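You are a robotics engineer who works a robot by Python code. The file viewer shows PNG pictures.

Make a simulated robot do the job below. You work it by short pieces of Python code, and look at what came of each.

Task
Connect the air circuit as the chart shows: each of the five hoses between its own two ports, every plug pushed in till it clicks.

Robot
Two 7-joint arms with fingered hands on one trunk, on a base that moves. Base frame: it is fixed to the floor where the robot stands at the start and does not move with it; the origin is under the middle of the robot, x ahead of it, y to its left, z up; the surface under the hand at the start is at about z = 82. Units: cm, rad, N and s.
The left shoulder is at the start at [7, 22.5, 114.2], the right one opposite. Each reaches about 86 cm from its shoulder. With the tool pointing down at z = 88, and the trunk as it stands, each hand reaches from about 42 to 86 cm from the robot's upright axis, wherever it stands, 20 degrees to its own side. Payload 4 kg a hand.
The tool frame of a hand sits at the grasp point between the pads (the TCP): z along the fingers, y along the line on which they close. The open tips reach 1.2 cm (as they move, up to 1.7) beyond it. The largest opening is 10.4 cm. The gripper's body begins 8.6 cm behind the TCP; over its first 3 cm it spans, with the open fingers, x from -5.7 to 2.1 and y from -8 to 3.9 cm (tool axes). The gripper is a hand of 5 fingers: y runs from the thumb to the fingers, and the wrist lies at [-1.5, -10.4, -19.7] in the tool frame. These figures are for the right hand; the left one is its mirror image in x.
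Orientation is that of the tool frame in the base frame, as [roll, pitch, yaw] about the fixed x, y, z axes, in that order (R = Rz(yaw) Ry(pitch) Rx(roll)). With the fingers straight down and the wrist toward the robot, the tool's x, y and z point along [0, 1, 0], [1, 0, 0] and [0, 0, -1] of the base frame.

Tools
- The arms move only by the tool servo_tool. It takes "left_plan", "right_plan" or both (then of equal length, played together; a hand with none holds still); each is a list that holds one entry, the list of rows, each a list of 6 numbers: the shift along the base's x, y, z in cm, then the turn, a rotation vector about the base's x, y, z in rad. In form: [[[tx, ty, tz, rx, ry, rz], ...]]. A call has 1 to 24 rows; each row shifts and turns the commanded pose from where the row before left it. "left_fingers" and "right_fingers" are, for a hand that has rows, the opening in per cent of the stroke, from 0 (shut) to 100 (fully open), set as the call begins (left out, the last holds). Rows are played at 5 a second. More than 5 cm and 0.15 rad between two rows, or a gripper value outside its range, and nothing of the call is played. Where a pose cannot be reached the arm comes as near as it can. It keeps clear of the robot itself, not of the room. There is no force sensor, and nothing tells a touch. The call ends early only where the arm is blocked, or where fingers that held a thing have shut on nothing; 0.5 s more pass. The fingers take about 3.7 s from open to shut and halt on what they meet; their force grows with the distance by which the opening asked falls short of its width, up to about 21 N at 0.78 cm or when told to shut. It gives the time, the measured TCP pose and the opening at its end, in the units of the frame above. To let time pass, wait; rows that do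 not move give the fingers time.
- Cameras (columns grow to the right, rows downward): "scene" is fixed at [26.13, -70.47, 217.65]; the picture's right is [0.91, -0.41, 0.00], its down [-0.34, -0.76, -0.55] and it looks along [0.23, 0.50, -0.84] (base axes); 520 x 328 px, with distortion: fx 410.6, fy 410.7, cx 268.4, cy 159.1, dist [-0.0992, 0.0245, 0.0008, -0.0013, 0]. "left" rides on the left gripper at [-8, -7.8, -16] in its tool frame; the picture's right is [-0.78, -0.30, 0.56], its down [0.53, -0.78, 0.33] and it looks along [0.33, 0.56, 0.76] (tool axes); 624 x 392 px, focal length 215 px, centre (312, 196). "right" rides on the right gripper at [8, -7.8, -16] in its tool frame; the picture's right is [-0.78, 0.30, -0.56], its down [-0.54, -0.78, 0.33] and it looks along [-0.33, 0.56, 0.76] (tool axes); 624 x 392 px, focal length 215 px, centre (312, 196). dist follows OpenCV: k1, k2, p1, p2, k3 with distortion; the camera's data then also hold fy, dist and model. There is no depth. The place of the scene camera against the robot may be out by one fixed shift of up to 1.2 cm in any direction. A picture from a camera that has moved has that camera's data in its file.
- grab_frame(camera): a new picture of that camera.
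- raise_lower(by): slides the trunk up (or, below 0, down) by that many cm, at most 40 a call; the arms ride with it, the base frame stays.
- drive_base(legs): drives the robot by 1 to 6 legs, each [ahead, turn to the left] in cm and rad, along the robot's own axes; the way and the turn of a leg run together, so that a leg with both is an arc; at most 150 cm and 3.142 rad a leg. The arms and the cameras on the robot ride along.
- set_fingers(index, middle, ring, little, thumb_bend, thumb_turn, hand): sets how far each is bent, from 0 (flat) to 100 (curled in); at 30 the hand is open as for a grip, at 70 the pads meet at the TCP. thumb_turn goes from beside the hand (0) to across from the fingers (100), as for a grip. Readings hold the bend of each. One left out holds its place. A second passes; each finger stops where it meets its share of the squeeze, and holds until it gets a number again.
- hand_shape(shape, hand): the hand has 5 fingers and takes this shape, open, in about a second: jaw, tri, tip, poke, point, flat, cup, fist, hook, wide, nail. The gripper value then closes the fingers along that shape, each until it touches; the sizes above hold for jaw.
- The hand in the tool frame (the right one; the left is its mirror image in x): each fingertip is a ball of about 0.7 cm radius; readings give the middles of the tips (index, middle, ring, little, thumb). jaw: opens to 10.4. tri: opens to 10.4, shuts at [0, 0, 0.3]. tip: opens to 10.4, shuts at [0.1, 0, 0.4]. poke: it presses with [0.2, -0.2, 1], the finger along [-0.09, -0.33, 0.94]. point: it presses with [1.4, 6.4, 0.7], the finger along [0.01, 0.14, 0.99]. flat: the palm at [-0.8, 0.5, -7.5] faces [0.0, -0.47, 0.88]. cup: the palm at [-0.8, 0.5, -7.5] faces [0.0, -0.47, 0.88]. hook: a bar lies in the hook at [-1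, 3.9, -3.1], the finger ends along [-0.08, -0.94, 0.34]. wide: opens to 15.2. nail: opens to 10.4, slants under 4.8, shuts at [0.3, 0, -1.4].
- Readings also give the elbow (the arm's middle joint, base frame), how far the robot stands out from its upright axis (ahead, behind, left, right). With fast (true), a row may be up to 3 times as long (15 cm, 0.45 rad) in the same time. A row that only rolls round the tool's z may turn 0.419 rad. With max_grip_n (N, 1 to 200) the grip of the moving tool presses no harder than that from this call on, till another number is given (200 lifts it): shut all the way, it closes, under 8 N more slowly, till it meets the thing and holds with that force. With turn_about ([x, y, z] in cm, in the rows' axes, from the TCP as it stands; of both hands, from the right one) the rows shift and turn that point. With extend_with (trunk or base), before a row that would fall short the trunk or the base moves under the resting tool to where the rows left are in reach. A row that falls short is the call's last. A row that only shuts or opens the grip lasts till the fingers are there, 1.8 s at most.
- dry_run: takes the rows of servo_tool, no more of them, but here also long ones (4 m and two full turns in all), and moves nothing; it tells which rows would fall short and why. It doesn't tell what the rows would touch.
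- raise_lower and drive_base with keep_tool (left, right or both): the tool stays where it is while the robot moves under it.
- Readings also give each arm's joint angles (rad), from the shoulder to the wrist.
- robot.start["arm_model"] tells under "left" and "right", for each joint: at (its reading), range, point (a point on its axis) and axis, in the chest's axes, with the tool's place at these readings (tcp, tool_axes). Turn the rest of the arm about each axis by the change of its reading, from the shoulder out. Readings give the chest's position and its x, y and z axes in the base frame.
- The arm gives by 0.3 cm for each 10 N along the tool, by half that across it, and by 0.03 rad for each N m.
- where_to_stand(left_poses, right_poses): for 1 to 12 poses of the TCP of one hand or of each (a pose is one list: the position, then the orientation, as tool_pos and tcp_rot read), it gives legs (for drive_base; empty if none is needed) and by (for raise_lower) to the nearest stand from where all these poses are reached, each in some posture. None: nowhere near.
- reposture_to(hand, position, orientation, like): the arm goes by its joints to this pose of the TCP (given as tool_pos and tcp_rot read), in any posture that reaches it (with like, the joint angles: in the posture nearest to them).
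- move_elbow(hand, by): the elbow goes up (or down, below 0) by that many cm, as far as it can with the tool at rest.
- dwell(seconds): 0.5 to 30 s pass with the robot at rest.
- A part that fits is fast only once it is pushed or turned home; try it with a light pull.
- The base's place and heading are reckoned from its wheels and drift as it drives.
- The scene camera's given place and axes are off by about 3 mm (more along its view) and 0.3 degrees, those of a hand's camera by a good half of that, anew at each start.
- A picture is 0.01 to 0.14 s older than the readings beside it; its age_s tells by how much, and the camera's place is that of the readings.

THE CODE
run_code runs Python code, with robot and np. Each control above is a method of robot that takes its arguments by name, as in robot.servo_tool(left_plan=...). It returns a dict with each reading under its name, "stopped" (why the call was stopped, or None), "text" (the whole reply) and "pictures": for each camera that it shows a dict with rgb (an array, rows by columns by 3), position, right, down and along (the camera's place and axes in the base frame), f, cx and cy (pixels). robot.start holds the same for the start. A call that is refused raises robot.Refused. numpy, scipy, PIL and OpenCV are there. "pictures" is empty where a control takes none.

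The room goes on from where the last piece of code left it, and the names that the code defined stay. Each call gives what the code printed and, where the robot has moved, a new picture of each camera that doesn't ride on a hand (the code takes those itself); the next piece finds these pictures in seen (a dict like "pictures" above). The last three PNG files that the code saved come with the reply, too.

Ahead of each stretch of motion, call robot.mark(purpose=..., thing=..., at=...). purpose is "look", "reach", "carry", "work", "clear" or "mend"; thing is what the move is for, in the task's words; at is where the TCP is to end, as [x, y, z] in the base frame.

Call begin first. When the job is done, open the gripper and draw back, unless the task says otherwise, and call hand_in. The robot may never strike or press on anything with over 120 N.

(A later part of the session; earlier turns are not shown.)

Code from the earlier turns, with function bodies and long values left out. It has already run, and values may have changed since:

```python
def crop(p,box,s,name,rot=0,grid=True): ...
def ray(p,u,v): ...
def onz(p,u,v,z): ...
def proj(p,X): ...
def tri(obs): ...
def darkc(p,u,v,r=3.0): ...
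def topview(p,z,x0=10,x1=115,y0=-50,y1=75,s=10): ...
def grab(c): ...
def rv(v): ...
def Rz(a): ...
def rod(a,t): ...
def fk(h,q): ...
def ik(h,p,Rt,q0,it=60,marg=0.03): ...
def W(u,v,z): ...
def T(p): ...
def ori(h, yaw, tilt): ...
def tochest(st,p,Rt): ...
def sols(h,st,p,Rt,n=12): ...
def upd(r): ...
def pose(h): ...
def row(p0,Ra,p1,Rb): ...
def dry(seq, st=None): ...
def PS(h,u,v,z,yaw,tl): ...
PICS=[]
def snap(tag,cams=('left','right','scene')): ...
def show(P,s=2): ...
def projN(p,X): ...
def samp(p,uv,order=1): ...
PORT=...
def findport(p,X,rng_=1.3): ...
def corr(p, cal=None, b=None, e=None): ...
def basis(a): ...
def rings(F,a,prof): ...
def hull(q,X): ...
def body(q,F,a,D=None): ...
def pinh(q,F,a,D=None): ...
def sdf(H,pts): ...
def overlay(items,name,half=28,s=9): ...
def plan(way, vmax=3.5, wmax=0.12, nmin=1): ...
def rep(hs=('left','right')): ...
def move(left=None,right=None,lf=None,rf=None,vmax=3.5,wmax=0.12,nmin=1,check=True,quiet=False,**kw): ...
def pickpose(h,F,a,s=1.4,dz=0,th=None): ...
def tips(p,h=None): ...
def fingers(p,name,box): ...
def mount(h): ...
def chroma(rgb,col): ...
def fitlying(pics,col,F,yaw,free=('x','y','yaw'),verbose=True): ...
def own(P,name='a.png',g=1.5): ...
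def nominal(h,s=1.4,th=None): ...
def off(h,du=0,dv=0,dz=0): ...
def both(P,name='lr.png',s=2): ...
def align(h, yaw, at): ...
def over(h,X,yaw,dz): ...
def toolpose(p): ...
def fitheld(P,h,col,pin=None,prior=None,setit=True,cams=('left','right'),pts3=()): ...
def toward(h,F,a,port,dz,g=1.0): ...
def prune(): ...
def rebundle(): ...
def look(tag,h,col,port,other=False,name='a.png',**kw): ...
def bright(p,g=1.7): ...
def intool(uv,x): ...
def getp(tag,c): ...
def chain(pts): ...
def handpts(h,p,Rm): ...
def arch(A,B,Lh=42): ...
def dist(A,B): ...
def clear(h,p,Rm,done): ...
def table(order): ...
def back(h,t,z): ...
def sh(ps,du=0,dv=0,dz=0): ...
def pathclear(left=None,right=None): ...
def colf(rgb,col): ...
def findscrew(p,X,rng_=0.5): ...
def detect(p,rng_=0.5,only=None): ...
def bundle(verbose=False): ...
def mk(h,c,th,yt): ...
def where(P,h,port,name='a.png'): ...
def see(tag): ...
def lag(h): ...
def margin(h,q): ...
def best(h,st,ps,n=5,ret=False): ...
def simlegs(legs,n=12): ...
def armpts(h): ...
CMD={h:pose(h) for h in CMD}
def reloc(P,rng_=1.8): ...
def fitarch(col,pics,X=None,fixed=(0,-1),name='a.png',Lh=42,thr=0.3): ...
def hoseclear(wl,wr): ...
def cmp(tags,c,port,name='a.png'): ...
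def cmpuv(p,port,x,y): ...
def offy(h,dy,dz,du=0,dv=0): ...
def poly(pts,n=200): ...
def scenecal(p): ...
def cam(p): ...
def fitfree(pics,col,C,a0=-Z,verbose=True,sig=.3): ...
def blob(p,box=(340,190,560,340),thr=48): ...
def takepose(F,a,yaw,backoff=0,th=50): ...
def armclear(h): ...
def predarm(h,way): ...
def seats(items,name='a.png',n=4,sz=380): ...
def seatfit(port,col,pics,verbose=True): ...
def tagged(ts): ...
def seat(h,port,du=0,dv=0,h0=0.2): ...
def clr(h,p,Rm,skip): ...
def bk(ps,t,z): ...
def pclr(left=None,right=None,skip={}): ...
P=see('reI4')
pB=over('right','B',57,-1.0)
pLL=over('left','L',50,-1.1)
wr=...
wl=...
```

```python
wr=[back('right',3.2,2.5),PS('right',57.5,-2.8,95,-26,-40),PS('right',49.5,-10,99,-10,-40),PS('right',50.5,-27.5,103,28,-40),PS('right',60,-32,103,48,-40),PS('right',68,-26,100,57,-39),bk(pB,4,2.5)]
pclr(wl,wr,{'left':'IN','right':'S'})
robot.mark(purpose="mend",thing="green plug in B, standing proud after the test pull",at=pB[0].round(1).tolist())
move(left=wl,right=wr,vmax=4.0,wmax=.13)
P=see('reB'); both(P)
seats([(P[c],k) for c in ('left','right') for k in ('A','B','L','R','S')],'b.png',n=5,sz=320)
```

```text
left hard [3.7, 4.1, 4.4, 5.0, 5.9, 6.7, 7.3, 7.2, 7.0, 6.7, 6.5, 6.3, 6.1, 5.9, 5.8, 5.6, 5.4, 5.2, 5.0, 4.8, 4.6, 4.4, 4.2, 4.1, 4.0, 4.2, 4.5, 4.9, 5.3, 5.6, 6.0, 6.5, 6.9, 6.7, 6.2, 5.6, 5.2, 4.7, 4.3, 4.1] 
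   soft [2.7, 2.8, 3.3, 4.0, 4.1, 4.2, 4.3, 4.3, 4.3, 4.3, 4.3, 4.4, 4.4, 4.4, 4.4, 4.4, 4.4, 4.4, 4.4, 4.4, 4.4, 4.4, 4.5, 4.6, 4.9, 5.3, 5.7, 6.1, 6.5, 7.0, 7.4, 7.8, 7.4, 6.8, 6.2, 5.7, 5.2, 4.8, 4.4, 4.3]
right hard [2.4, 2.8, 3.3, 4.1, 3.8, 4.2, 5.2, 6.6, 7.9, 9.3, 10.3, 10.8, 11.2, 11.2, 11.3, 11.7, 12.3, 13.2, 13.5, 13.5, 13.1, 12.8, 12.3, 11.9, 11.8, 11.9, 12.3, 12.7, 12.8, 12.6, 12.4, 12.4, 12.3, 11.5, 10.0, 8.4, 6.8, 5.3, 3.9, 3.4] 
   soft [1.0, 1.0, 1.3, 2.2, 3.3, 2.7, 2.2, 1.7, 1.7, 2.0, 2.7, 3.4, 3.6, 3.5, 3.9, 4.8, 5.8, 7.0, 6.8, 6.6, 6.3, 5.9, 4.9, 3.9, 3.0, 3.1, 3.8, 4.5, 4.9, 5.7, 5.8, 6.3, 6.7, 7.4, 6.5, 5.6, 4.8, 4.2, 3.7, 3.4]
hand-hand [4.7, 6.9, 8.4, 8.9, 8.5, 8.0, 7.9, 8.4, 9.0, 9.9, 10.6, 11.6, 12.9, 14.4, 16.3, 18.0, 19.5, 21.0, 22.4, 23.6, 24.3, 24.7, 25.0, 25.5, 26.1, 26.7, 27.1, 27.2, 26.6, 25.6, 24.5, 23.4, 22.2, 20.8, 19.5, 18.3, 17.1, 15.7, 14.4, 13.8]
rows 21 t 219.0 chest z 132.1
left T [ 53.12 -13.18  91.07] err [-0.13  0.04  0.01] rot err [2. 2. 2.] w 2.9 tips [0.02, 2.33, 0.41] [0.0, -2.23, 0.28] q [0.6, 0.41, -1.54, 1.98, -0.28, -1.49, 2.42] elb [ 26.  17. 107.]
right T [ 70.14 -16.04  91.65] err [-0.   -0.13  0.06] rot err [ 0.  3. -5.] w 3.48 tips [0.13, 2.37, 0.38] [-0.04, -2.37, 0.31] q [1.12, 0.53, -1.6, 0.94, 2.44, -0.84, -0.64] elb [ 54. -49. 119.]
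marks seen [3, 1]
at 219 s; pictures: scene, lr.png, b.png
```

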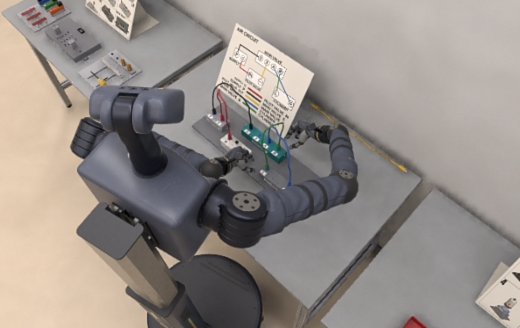

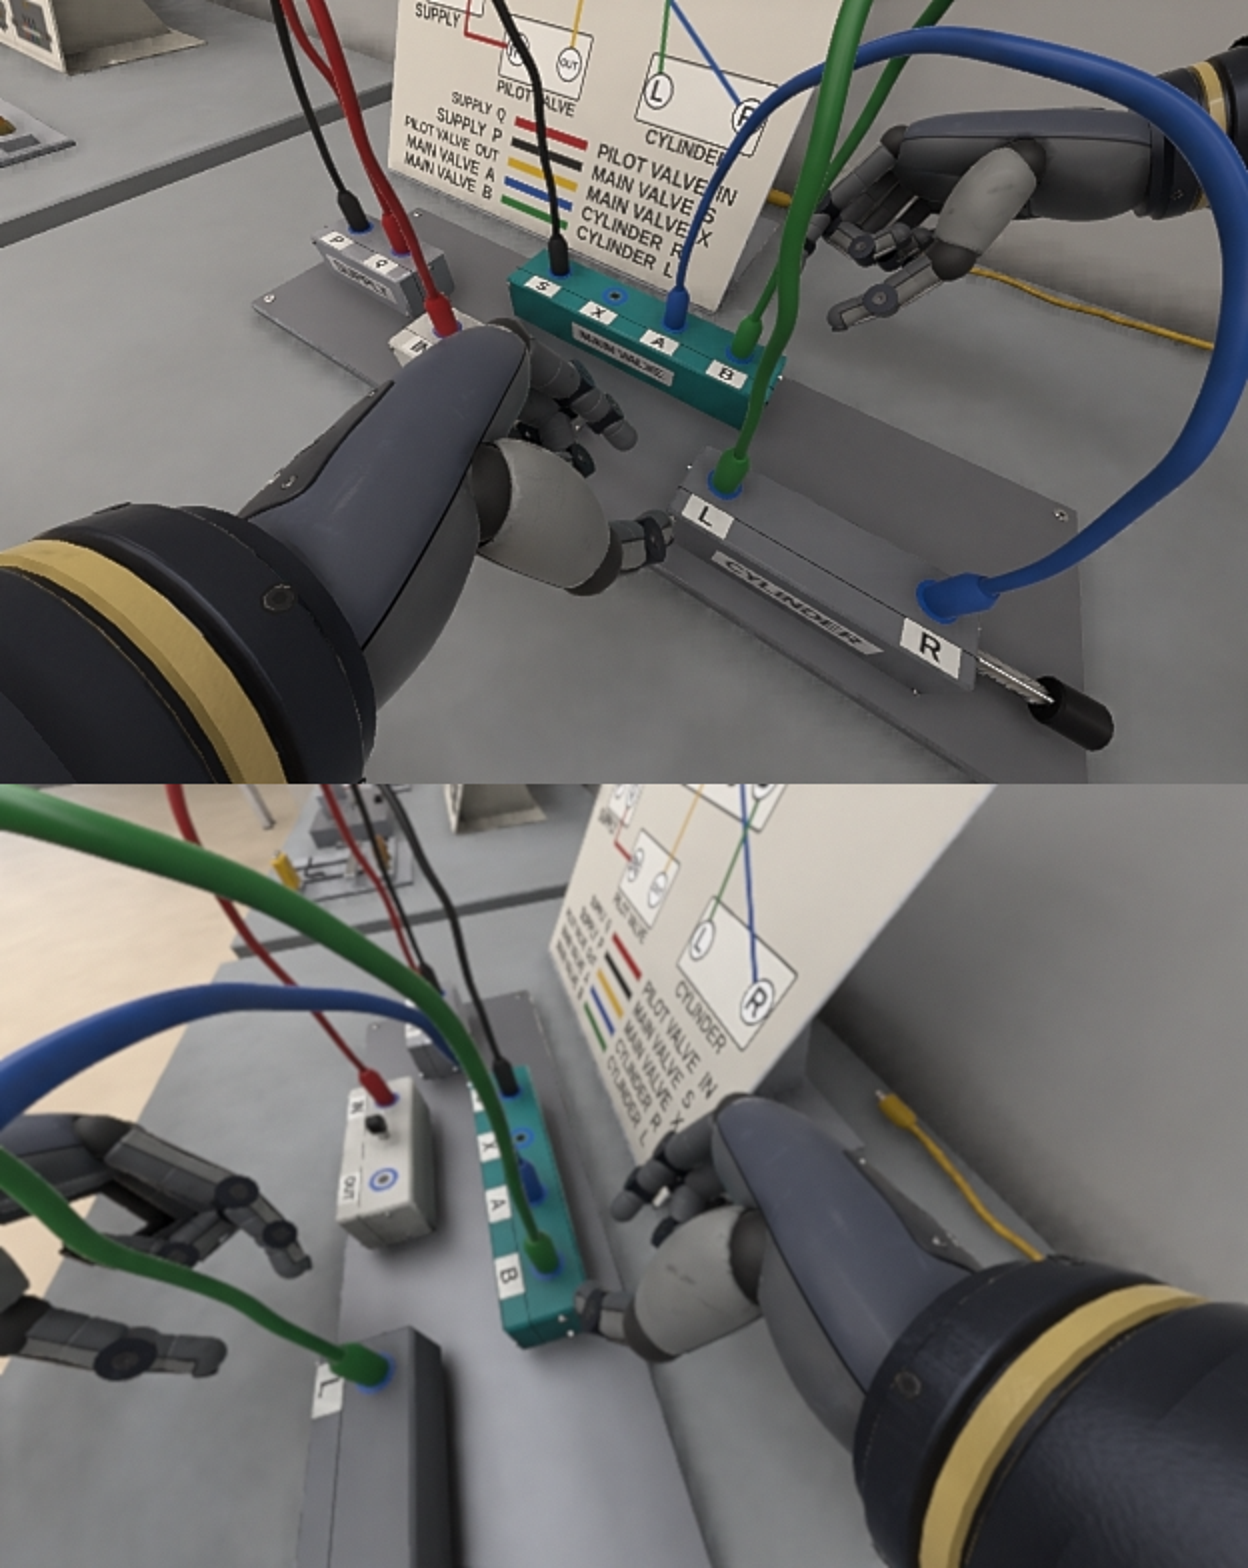

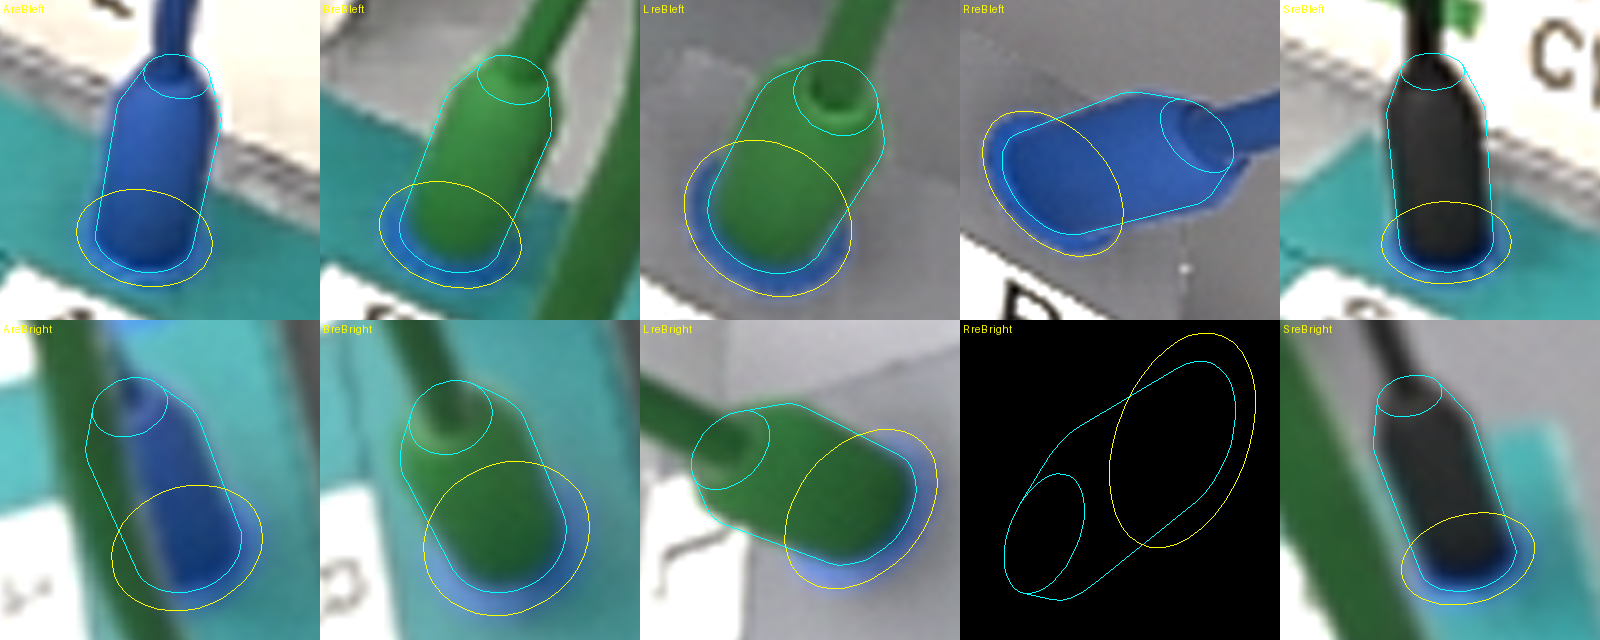

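```python
def cerr(P,h): return toolpose(P[h])[0]-CMD[h][0]
print(T(cerr(P,'left')).round(2),T(cerr(P,'right')).round(2))
pL2=bk(pLL,-.1,0); pB2=bk(pB,-.1,0)
pL2=(pL2[0]-cerr(P,'left'),pL2[1]); pB2=(pB2[0]-cerr(P,'right'),pB2[1])
wl=[bk(pL2,2,.6),pL2]; wr=[bk(pB2,1.8,.8),pB2]
pclr(wl,wr,{'left':'L','right':'B'})
robot.mark(purpose="mend",thing="green plugs in B and L, standing proud after the test pull",at=pB2[0].round(1).tolist())
move(left=wl,right=wr,vmax=1.8)
P=see('reB1'); where(P,'left','L','a.png'); where(P,'right','B','b.png'); own(P,'c.png',g=2.0)
```

```text
[-0.13  0.16  0.11] [-0.05 -0.16  0.15]
left hard [9.3, 8.5, 7.2, 6.6] 
   soft [4.1, 3.3, 2.7, 2.2]
right hard [5.4, 4.1, 2.7, 2.0] 
   soft [3.4, 3.1, 2.7, 2.4]
hand-hand [12.5, 9.8, 6.8, 5.4]
rows 5 t 220.4 chest z 131.95
left T [ 57.31 -16.67  88.8 ] err [ 0.02 -0.02 -0.15] rot err [1. 3. 1.] w 2.9 tips [0.02, 2.33, 0.41] [0.0, -2.23, 0.28] q [0.63, 0.26, -1.52, 1.77, -0.26, -1.42, 2.42] elb [ 29.  13. 106.]
right T [ 66.78 -13.74  89.05] err [ 0.03 -0.23  0.11] rot err [ 1. -3. -6.] w 3.48 tips [0.13, 2.37, 0.38] [-0.04, -2.37, 0.31] q [1.07, 0.52, -1.61, 1.04, 2.39, -0.72, -0.6] elb [ 53. -49. 118.]
marks seen [1, 2]
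tip-port [ 0.19 -0.07 -1.19] lean [-0.3  0. ]
tip-port [-0.14  0.28 -1.18] lean [-0.  0.]
at 220 s; pictures: scene, a.png, b.png, c.png
```

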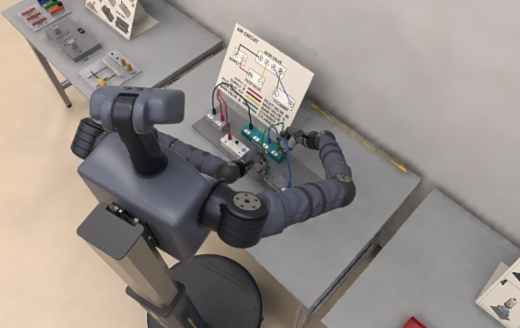

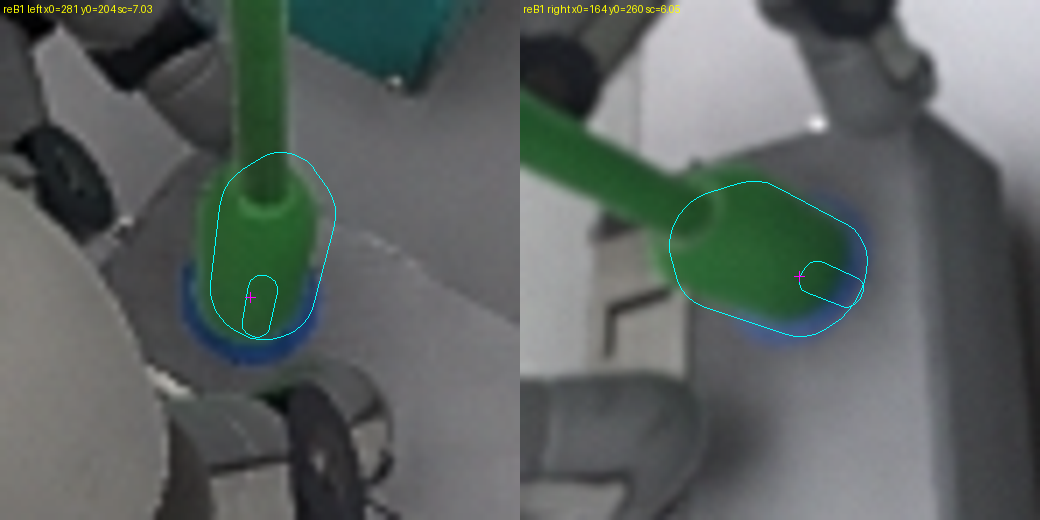

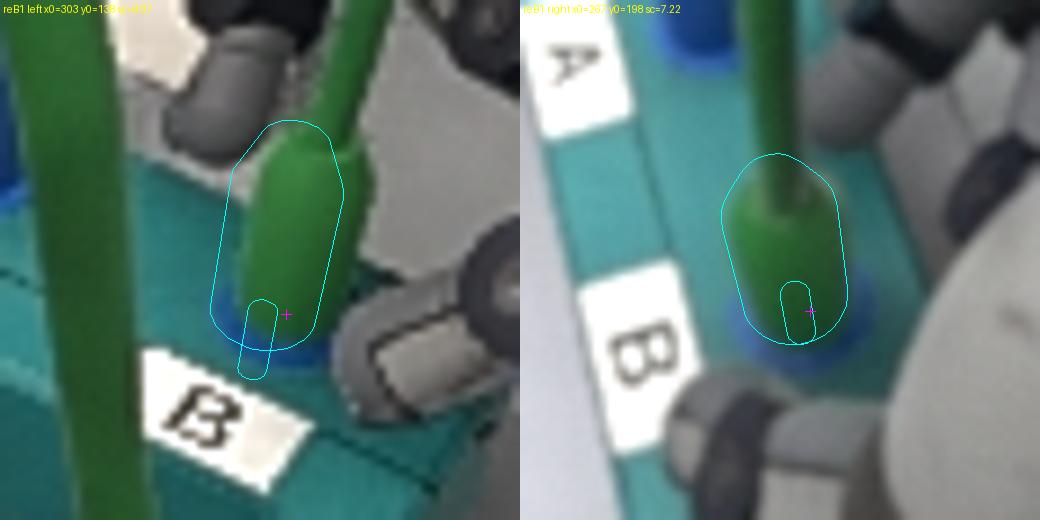

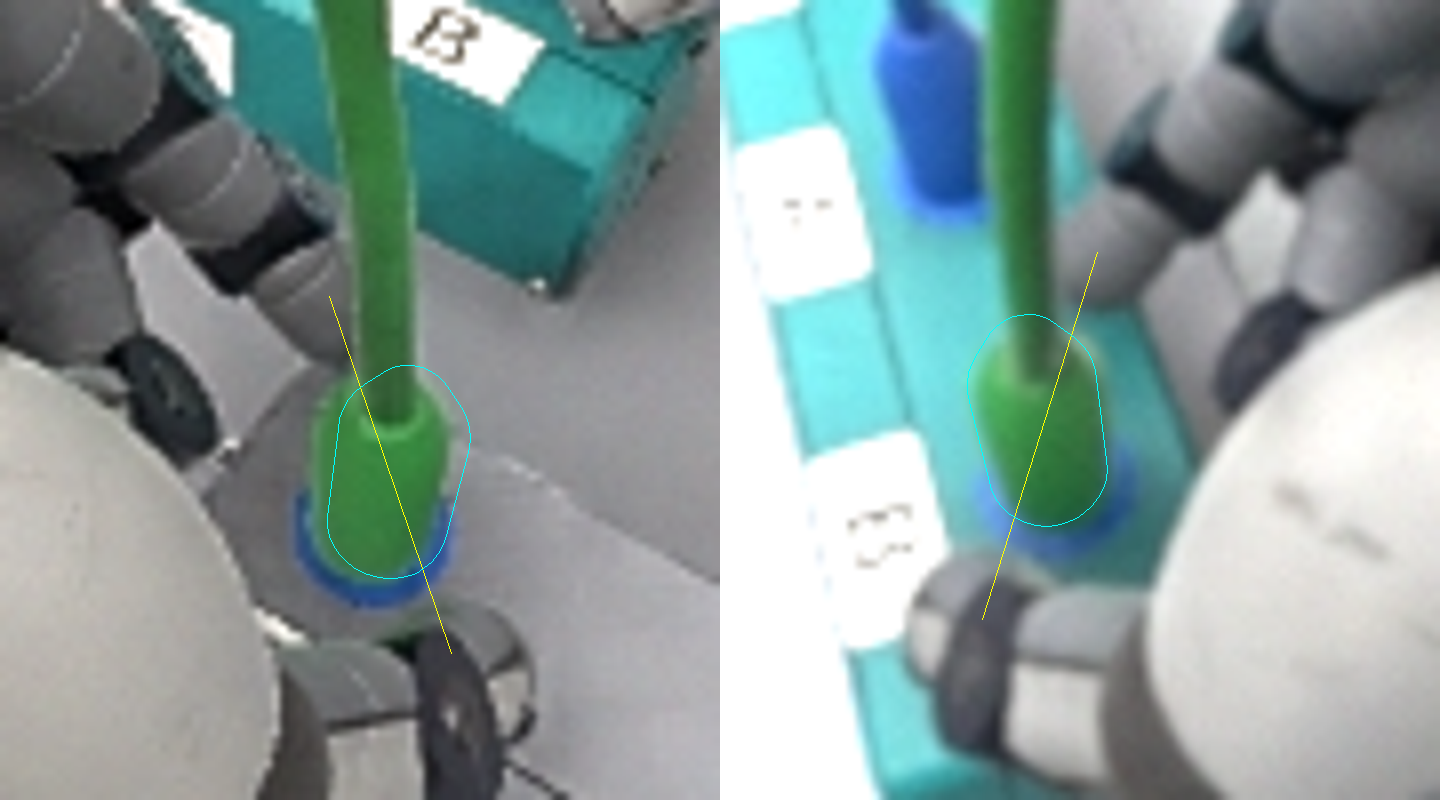

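```python
move(left=off('left',-.11,0.01,.1),right=off('right',0.04,-.2,.15),lf=0,rf=0,nmin=4)
P=see('reB2'); where(P,'left','L','a.png'); where(P,'right','B','b.png'); own(P,'c.png',g=2.0)
```

```text
rows 4 t 223.3 chest z 132.03
left T [ 57.26 -16.66  88.83] err [ 0.08 -0.02 -0.22] rot err [1. 3. 1.] w 0.72 tips [-0.18, 1.02, 0.38] [0.02, -1.2, 0.3] q [0.62, 0.26, -1.52, 1.77, -0.26, -1.42, 2.42] elb [ 29.  13. 106.]
right T [ 66.82 -13.8   89.07] err [ 0.02 -0.09 -0.02] rot err [-1.  3. -6.] w 0.94 tips [0.18, 1.23, 0.45] [-0.05, -1.0, 0.19] q [1.07, 0.53, -1.61, 1.05, 2.39, -0.72, -0.6] elb [ 53. -50. 118.]
marks seen [1, 2]
tip-port [ 0.13 -0.03 -1.18] lean [-0.2 -0. ]
tip-port [-0.14  0.18 -1.11] lean [-0.2  0. ]
at 223 s; pictures: scene, a.png, b.png, c.png
```

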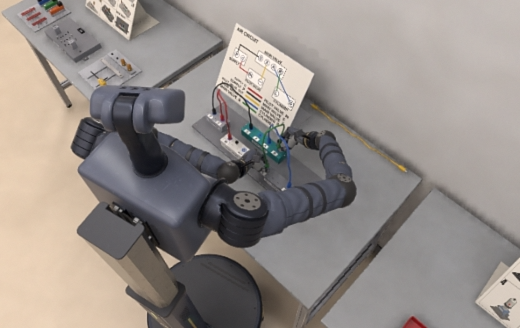

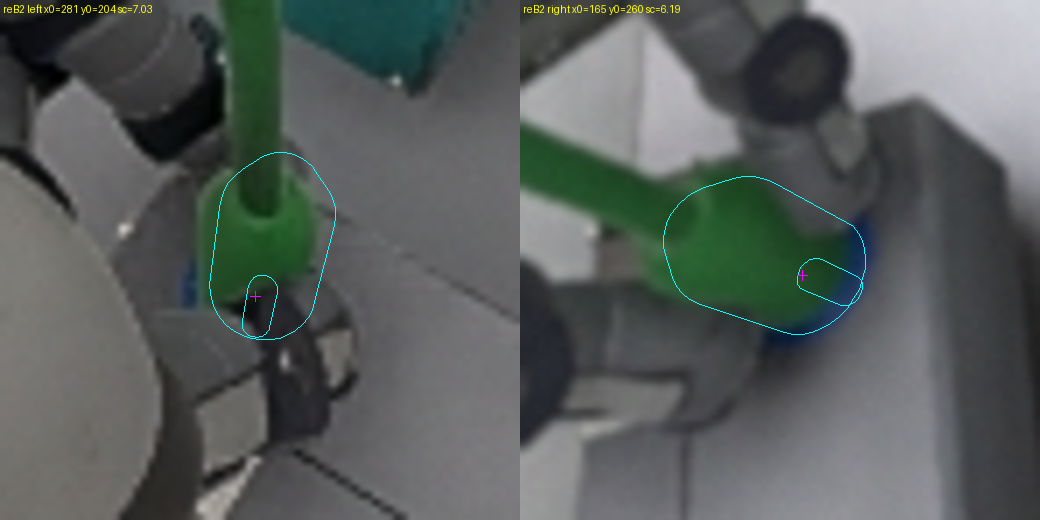

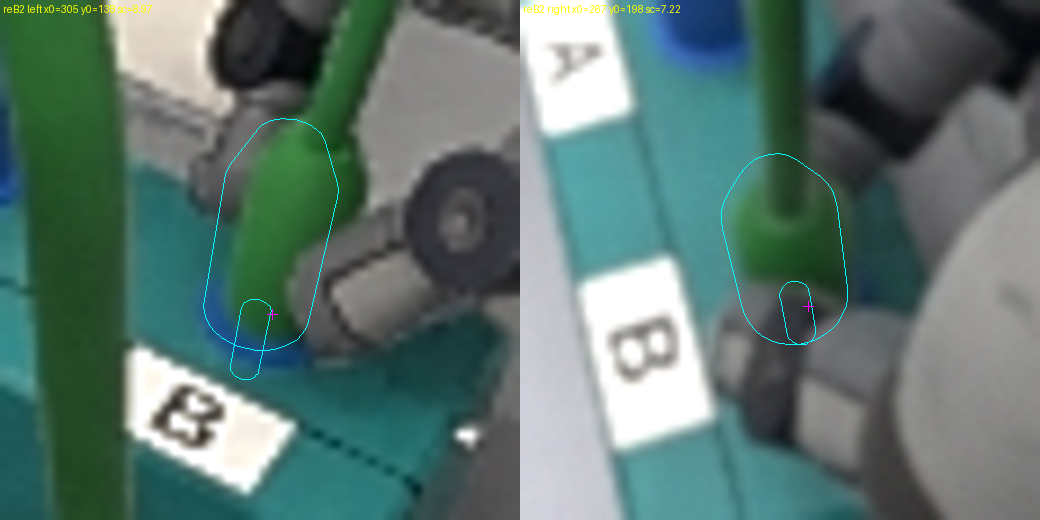

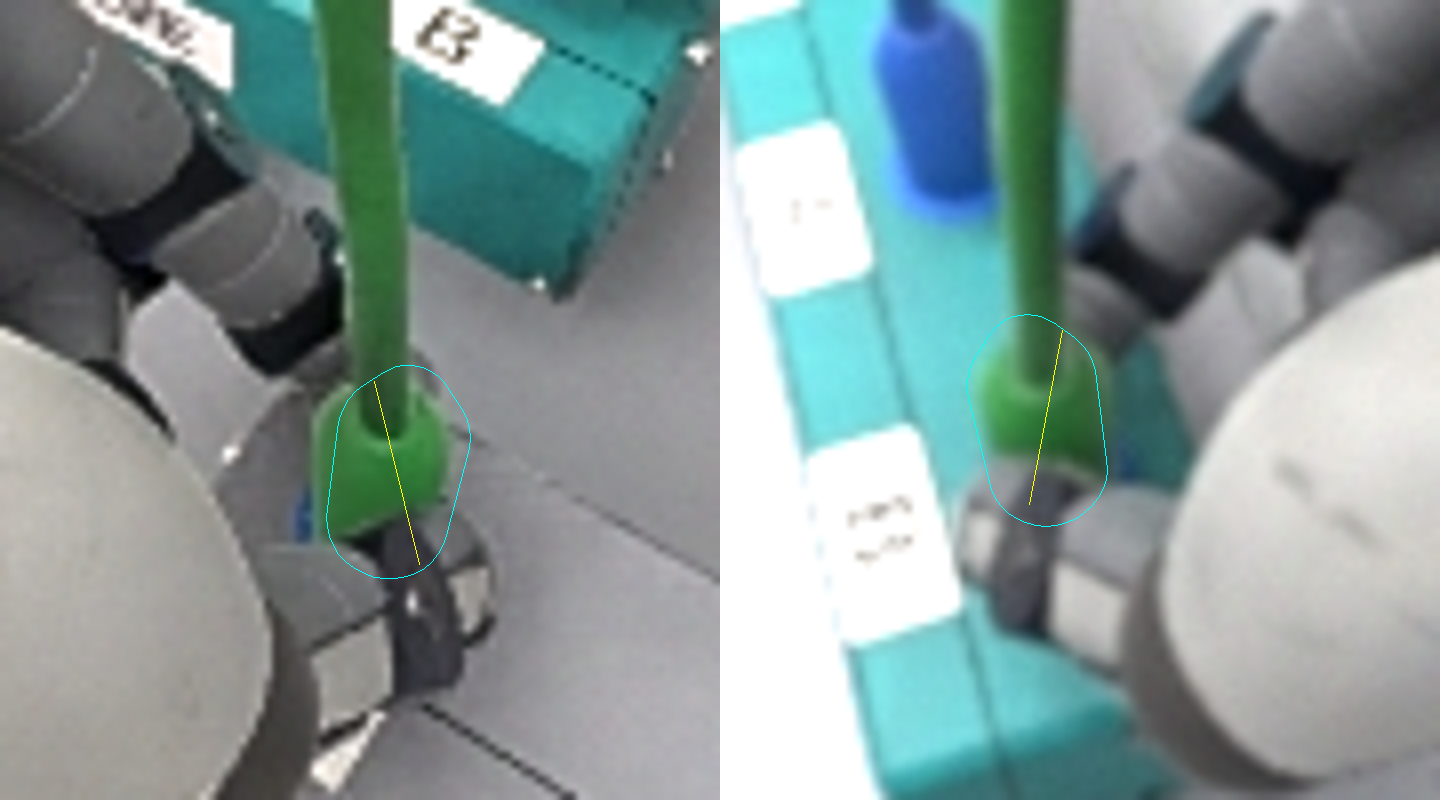

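```python
robot.mark(purpose="mend",thing="press green plugs in B and L home",at=off('right',0,0,-1.2)[0].round(1).tolist())
move(left=offy('left',-.2,-1.25),right=offy('right',-.2,-1.25),vmax=.35)
P=see('reB3'); where(P,'left','L','a.png'); where(P,'right','B','b.png'); cmp(['reB1','reB2','reB3'],None,'L','a.png'); cmp(['reB1','reB2','reB3'],None,'B','b.png'); print(lag('left'),lag('right'))
```

```text
rows 5 t 224.8 chest z 132.07
left T [ 57.23 -16.72  88.55] err [0.18 0.08 0.75] rot err [ -4. -14.   4.] w 0.78 tips [-0.17, 1.14, 0.45] [-0.24, -1.12, 0.2] q [0.61, 0.26, -1.52, 1.75, -0.29, -1.4, 2.44] elb [ 28.  13. 105.]
right T [ 66.8  -13.6   88.75] err [0.12 0.28 0.91] rot err [10. -0. -7.] w 0.99 tips [0.18, 1.23, 0.45] [0.16, -1.13, 0.19] q [1.05, 0.52, -1.59, 1.02, 2.4, -0.73, -0.63] elb [ 53. -49. 117.]
marks seen [2, 2]
tip-port [ 0.12 -0.12 -1.51] lean [ 0.7 -0.2]
tip-port [-0.12  0.25 -1.56] lean [0.1 0.5]
0.7515089716551557 0.912839886963198
at 225 s; pictures: scene, a.png, b.png
```

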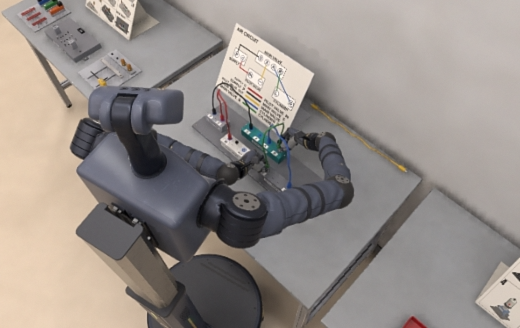

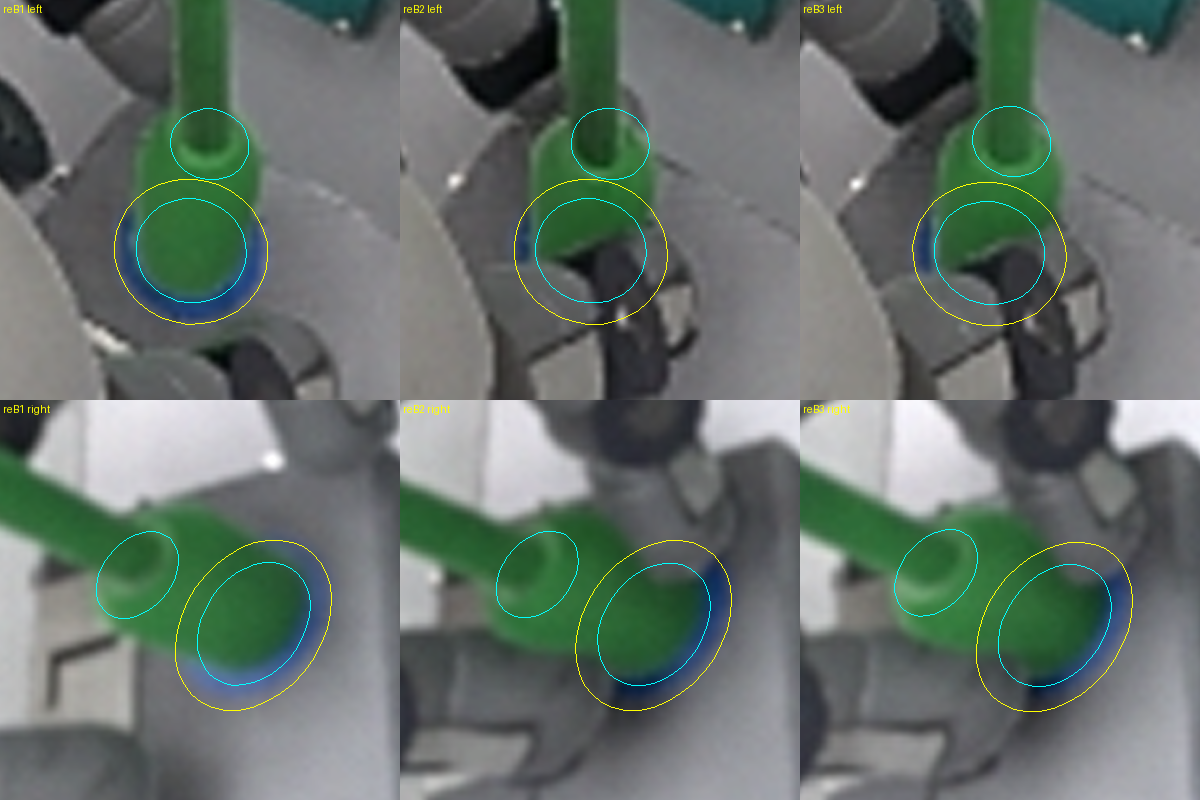

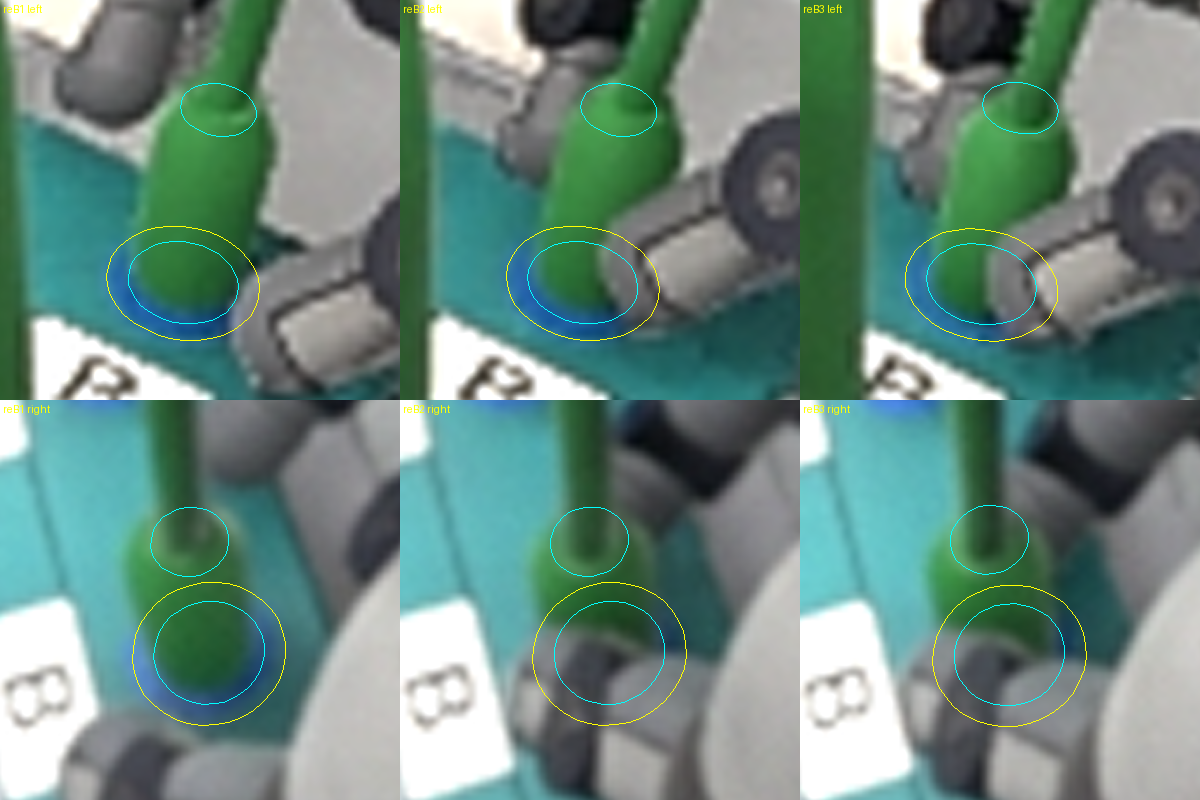

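```python
tags=[]; 
for p in PICS:
    if p['tag'] not in tags: tags.append(p['tag'])
print(tags)
print({k:T(v).round(2) for k,v in PORT.items()})
```

```text
['start', 'turned', 'raised', 'in1', 'hover', 'down', 'shut', 'lift', 'overQ', 'nearQ', 'inQ', 'inQ2', 'inQ3', 'inQ4', 'pullQ', 'nearIN', 'inIN', 'inIN2', 'pullIN', 'hoverBlue', 'shutBlue', 'nearA', 'nearA2', 'inA', 'pressA', 'pullA', 'nearR', 'nearR2', 'inR', 'pressR', 'pullR', 'hoverGreen', 'shutGreen', 'carryGreen', 'st2', 'nearB', 'nearB2', 'inB', 'pressB0', 'pressB', 'pullB', 'pullB2', 'reB', 'nearB3', 'pressB2', 'pullB3', 'nearL', 'nearL2', 'inL', 'pressL', 'pullL', 'hoverBlack', 'shutBlack', 'liftBlack', 'hangBlack', 'hang0', 'hang1', 'hang2', 'hangRest', 'preTake', 'preTake0', 'preTake1', 'take', 'took', 'carryBlack', 'overRed', 'nearS', 'nearS2', 'inS', 'pressS', 'pullS', 'nearP', 'nearP2', 'inP', 'pressP', 'pullP', 'push2P', 'relP', 'reI', 'reI2', 'reI3', 'reI4', 'reB1', 'reB2', 'reB3']
{'P': array([60.98, 17.9 , 87.25]), 'Q': array([61.07, 12.9 , 87.26]), 'S': array([66.27,  1.49, 87.27]), 'X': array([66.37, -3.51, 87.26]), 'A': array([66.46, -8.51, 87.26]), 'B': array([ 66.54, -13.51,  87.26]), 'IN': array([56.93,  3.83, 87.26]), 'OUT': array([57.06, -4.17, 87.25]), 'L': array([ 57.29, -16.67,  87.25]), 'R': array([ 57.48, -27.67,  87.25]), 's1': array([68.71, 21.83, 83.37]), 's2': array([53.11, 21.56, 83.39]), 's3': array([ 69.74, -35.76,  83.38]), 's4': array([ 54.12, -36.04,  83.37])}
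at 225 s; pictures: none, as the robot has not moved
```

```python
cmp(['pressB0','pressB','pressB2','pullB3'],None,'B','a.png'); cmp(['inL','pressL','pullL','reB3'],None,'L','b.png'); cmp(['inA','pressA','pullA','reB3'],None,'A','c.png')
```

```text
at 225 s; pictures: a.png, b.png, c.png
```

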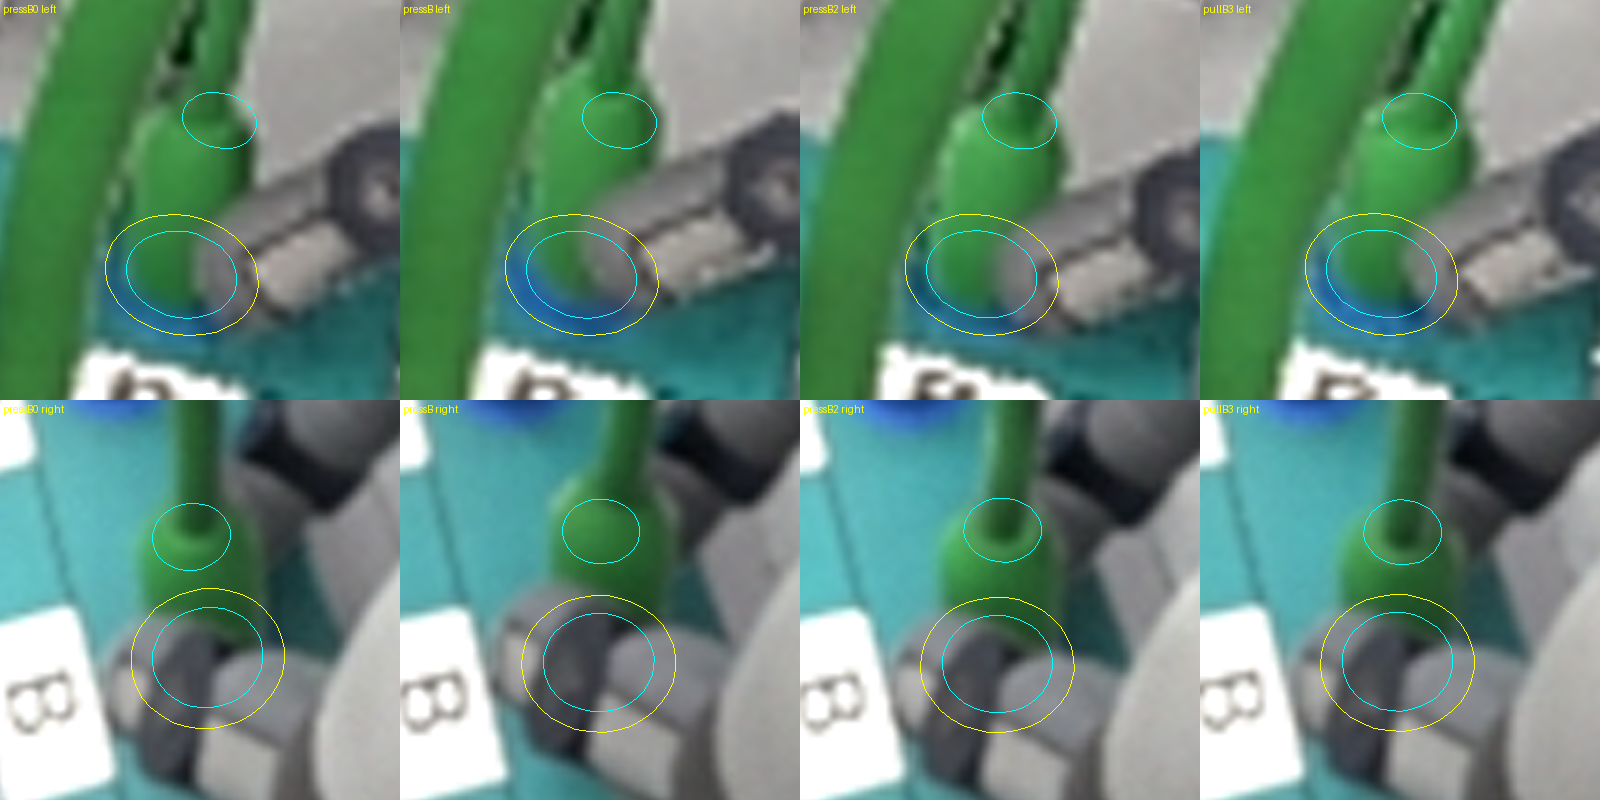

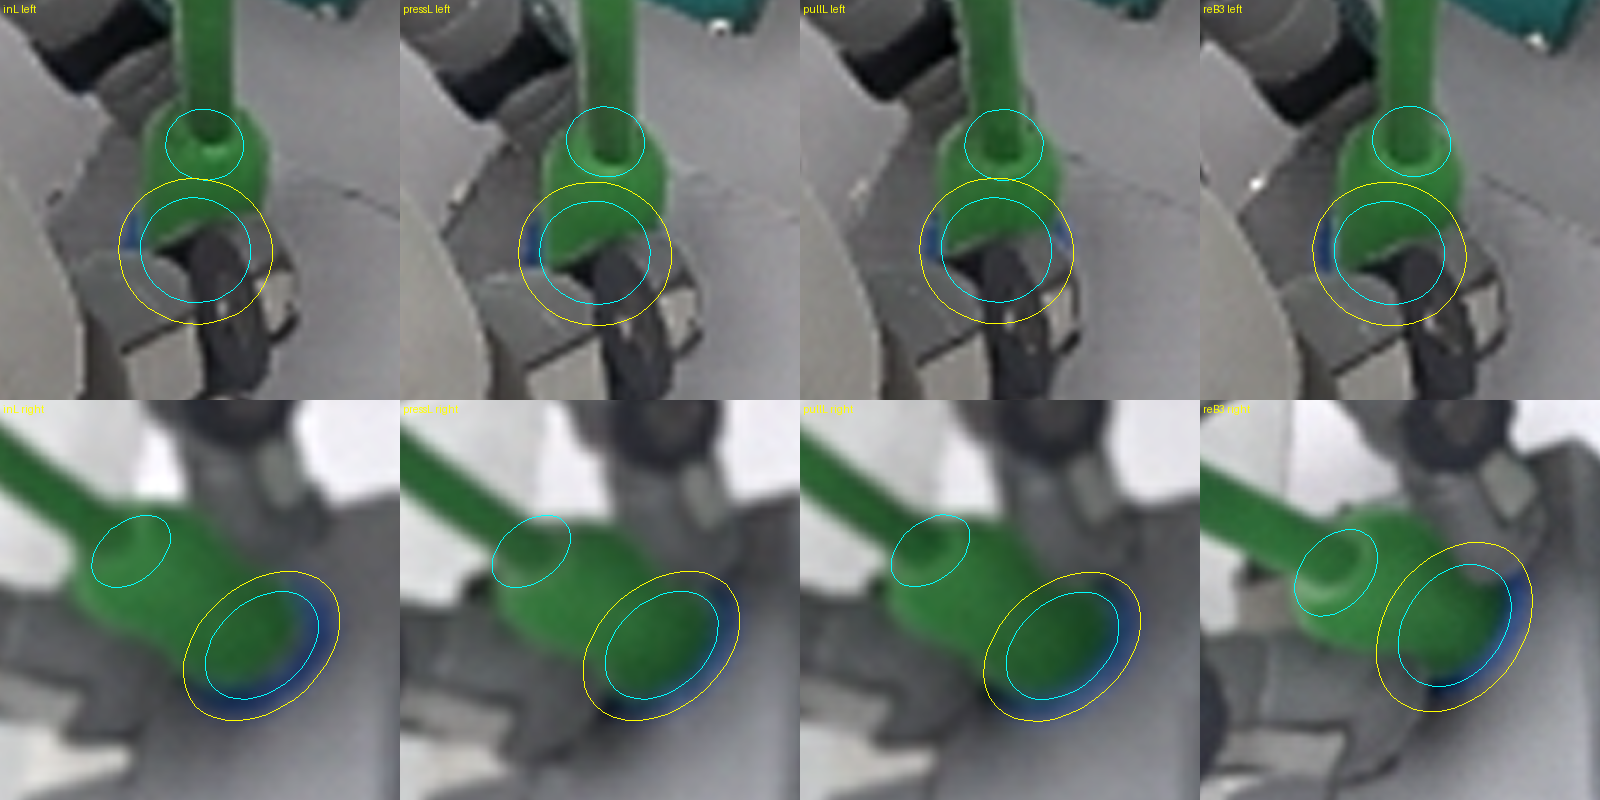

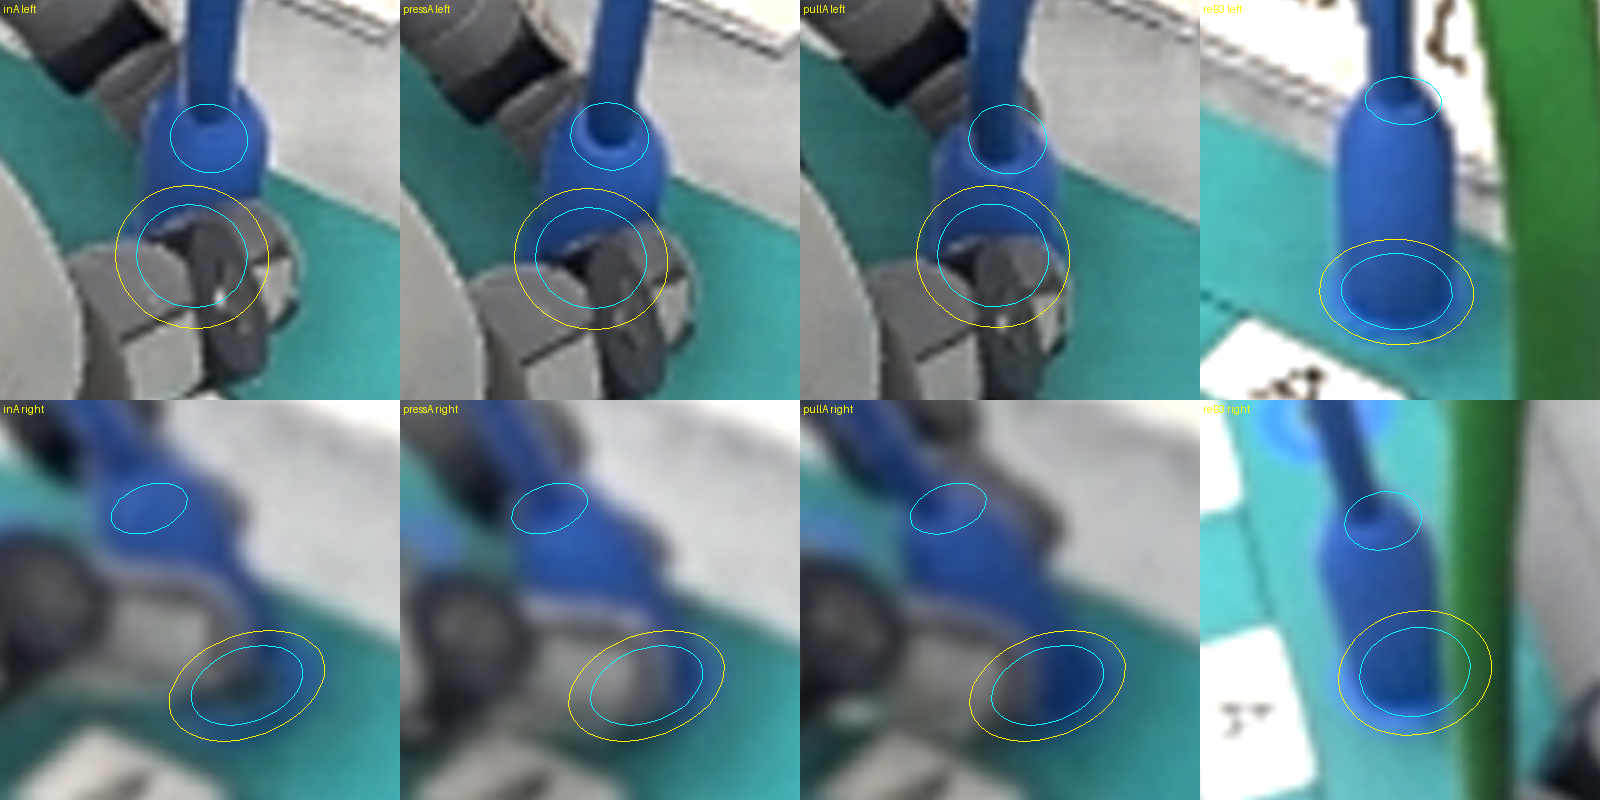

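```python
move(left=offy('left',-.03,-.3),right=offy('right',.06,-.3),vmax=.15)
P=see('reB4'); where(P,'left','L','a.png'); where(P,'right','B','b.png'); cmp(['reB2','reB3','reB4'],None,'L','a.png'); cmp(['reB2','reB3','reB4'],None,'B','b.png'); print(lag('left'),lag('right'))
```

```text
rows 4 t 225.8 chest z 132.07
left T [ 57.21 -16.74  88.5 ] err [0.19 0.07 1.  ] rot err [ -5. -17.   5.] w 0.81 tips [-0.17, 1.14, 0.45] [-0.24, -1.12, 0.2] q [0.61, 0.26, -1.52, 1.75, -0.29, -1.4, 2.44] elb [ 28.  12. 106.]
right T [ 66.81 -13.55  88.7 ] err [0.1  0.28 1.16] rot err [12. -1. -8.] w 1.0 tips [0.18, 1.23, 0.45] [0.16, -1.13, 0.19] q [1.05, 0.51, -1.59, 1.01, 2.4, -0.73, -0.63] elb [ 53. -49. 117.]
marks seen [1, 2]
tip-port [ 0.02 -0.21 -1.51] lean [ 1.1 -0.3]
tip-port [-0.11  0.3  -1.64] lean [0.1 0.7]
1.0015089716551557 1.162839886963198
at 226 s; pictures: scene, a.png, b.png
```

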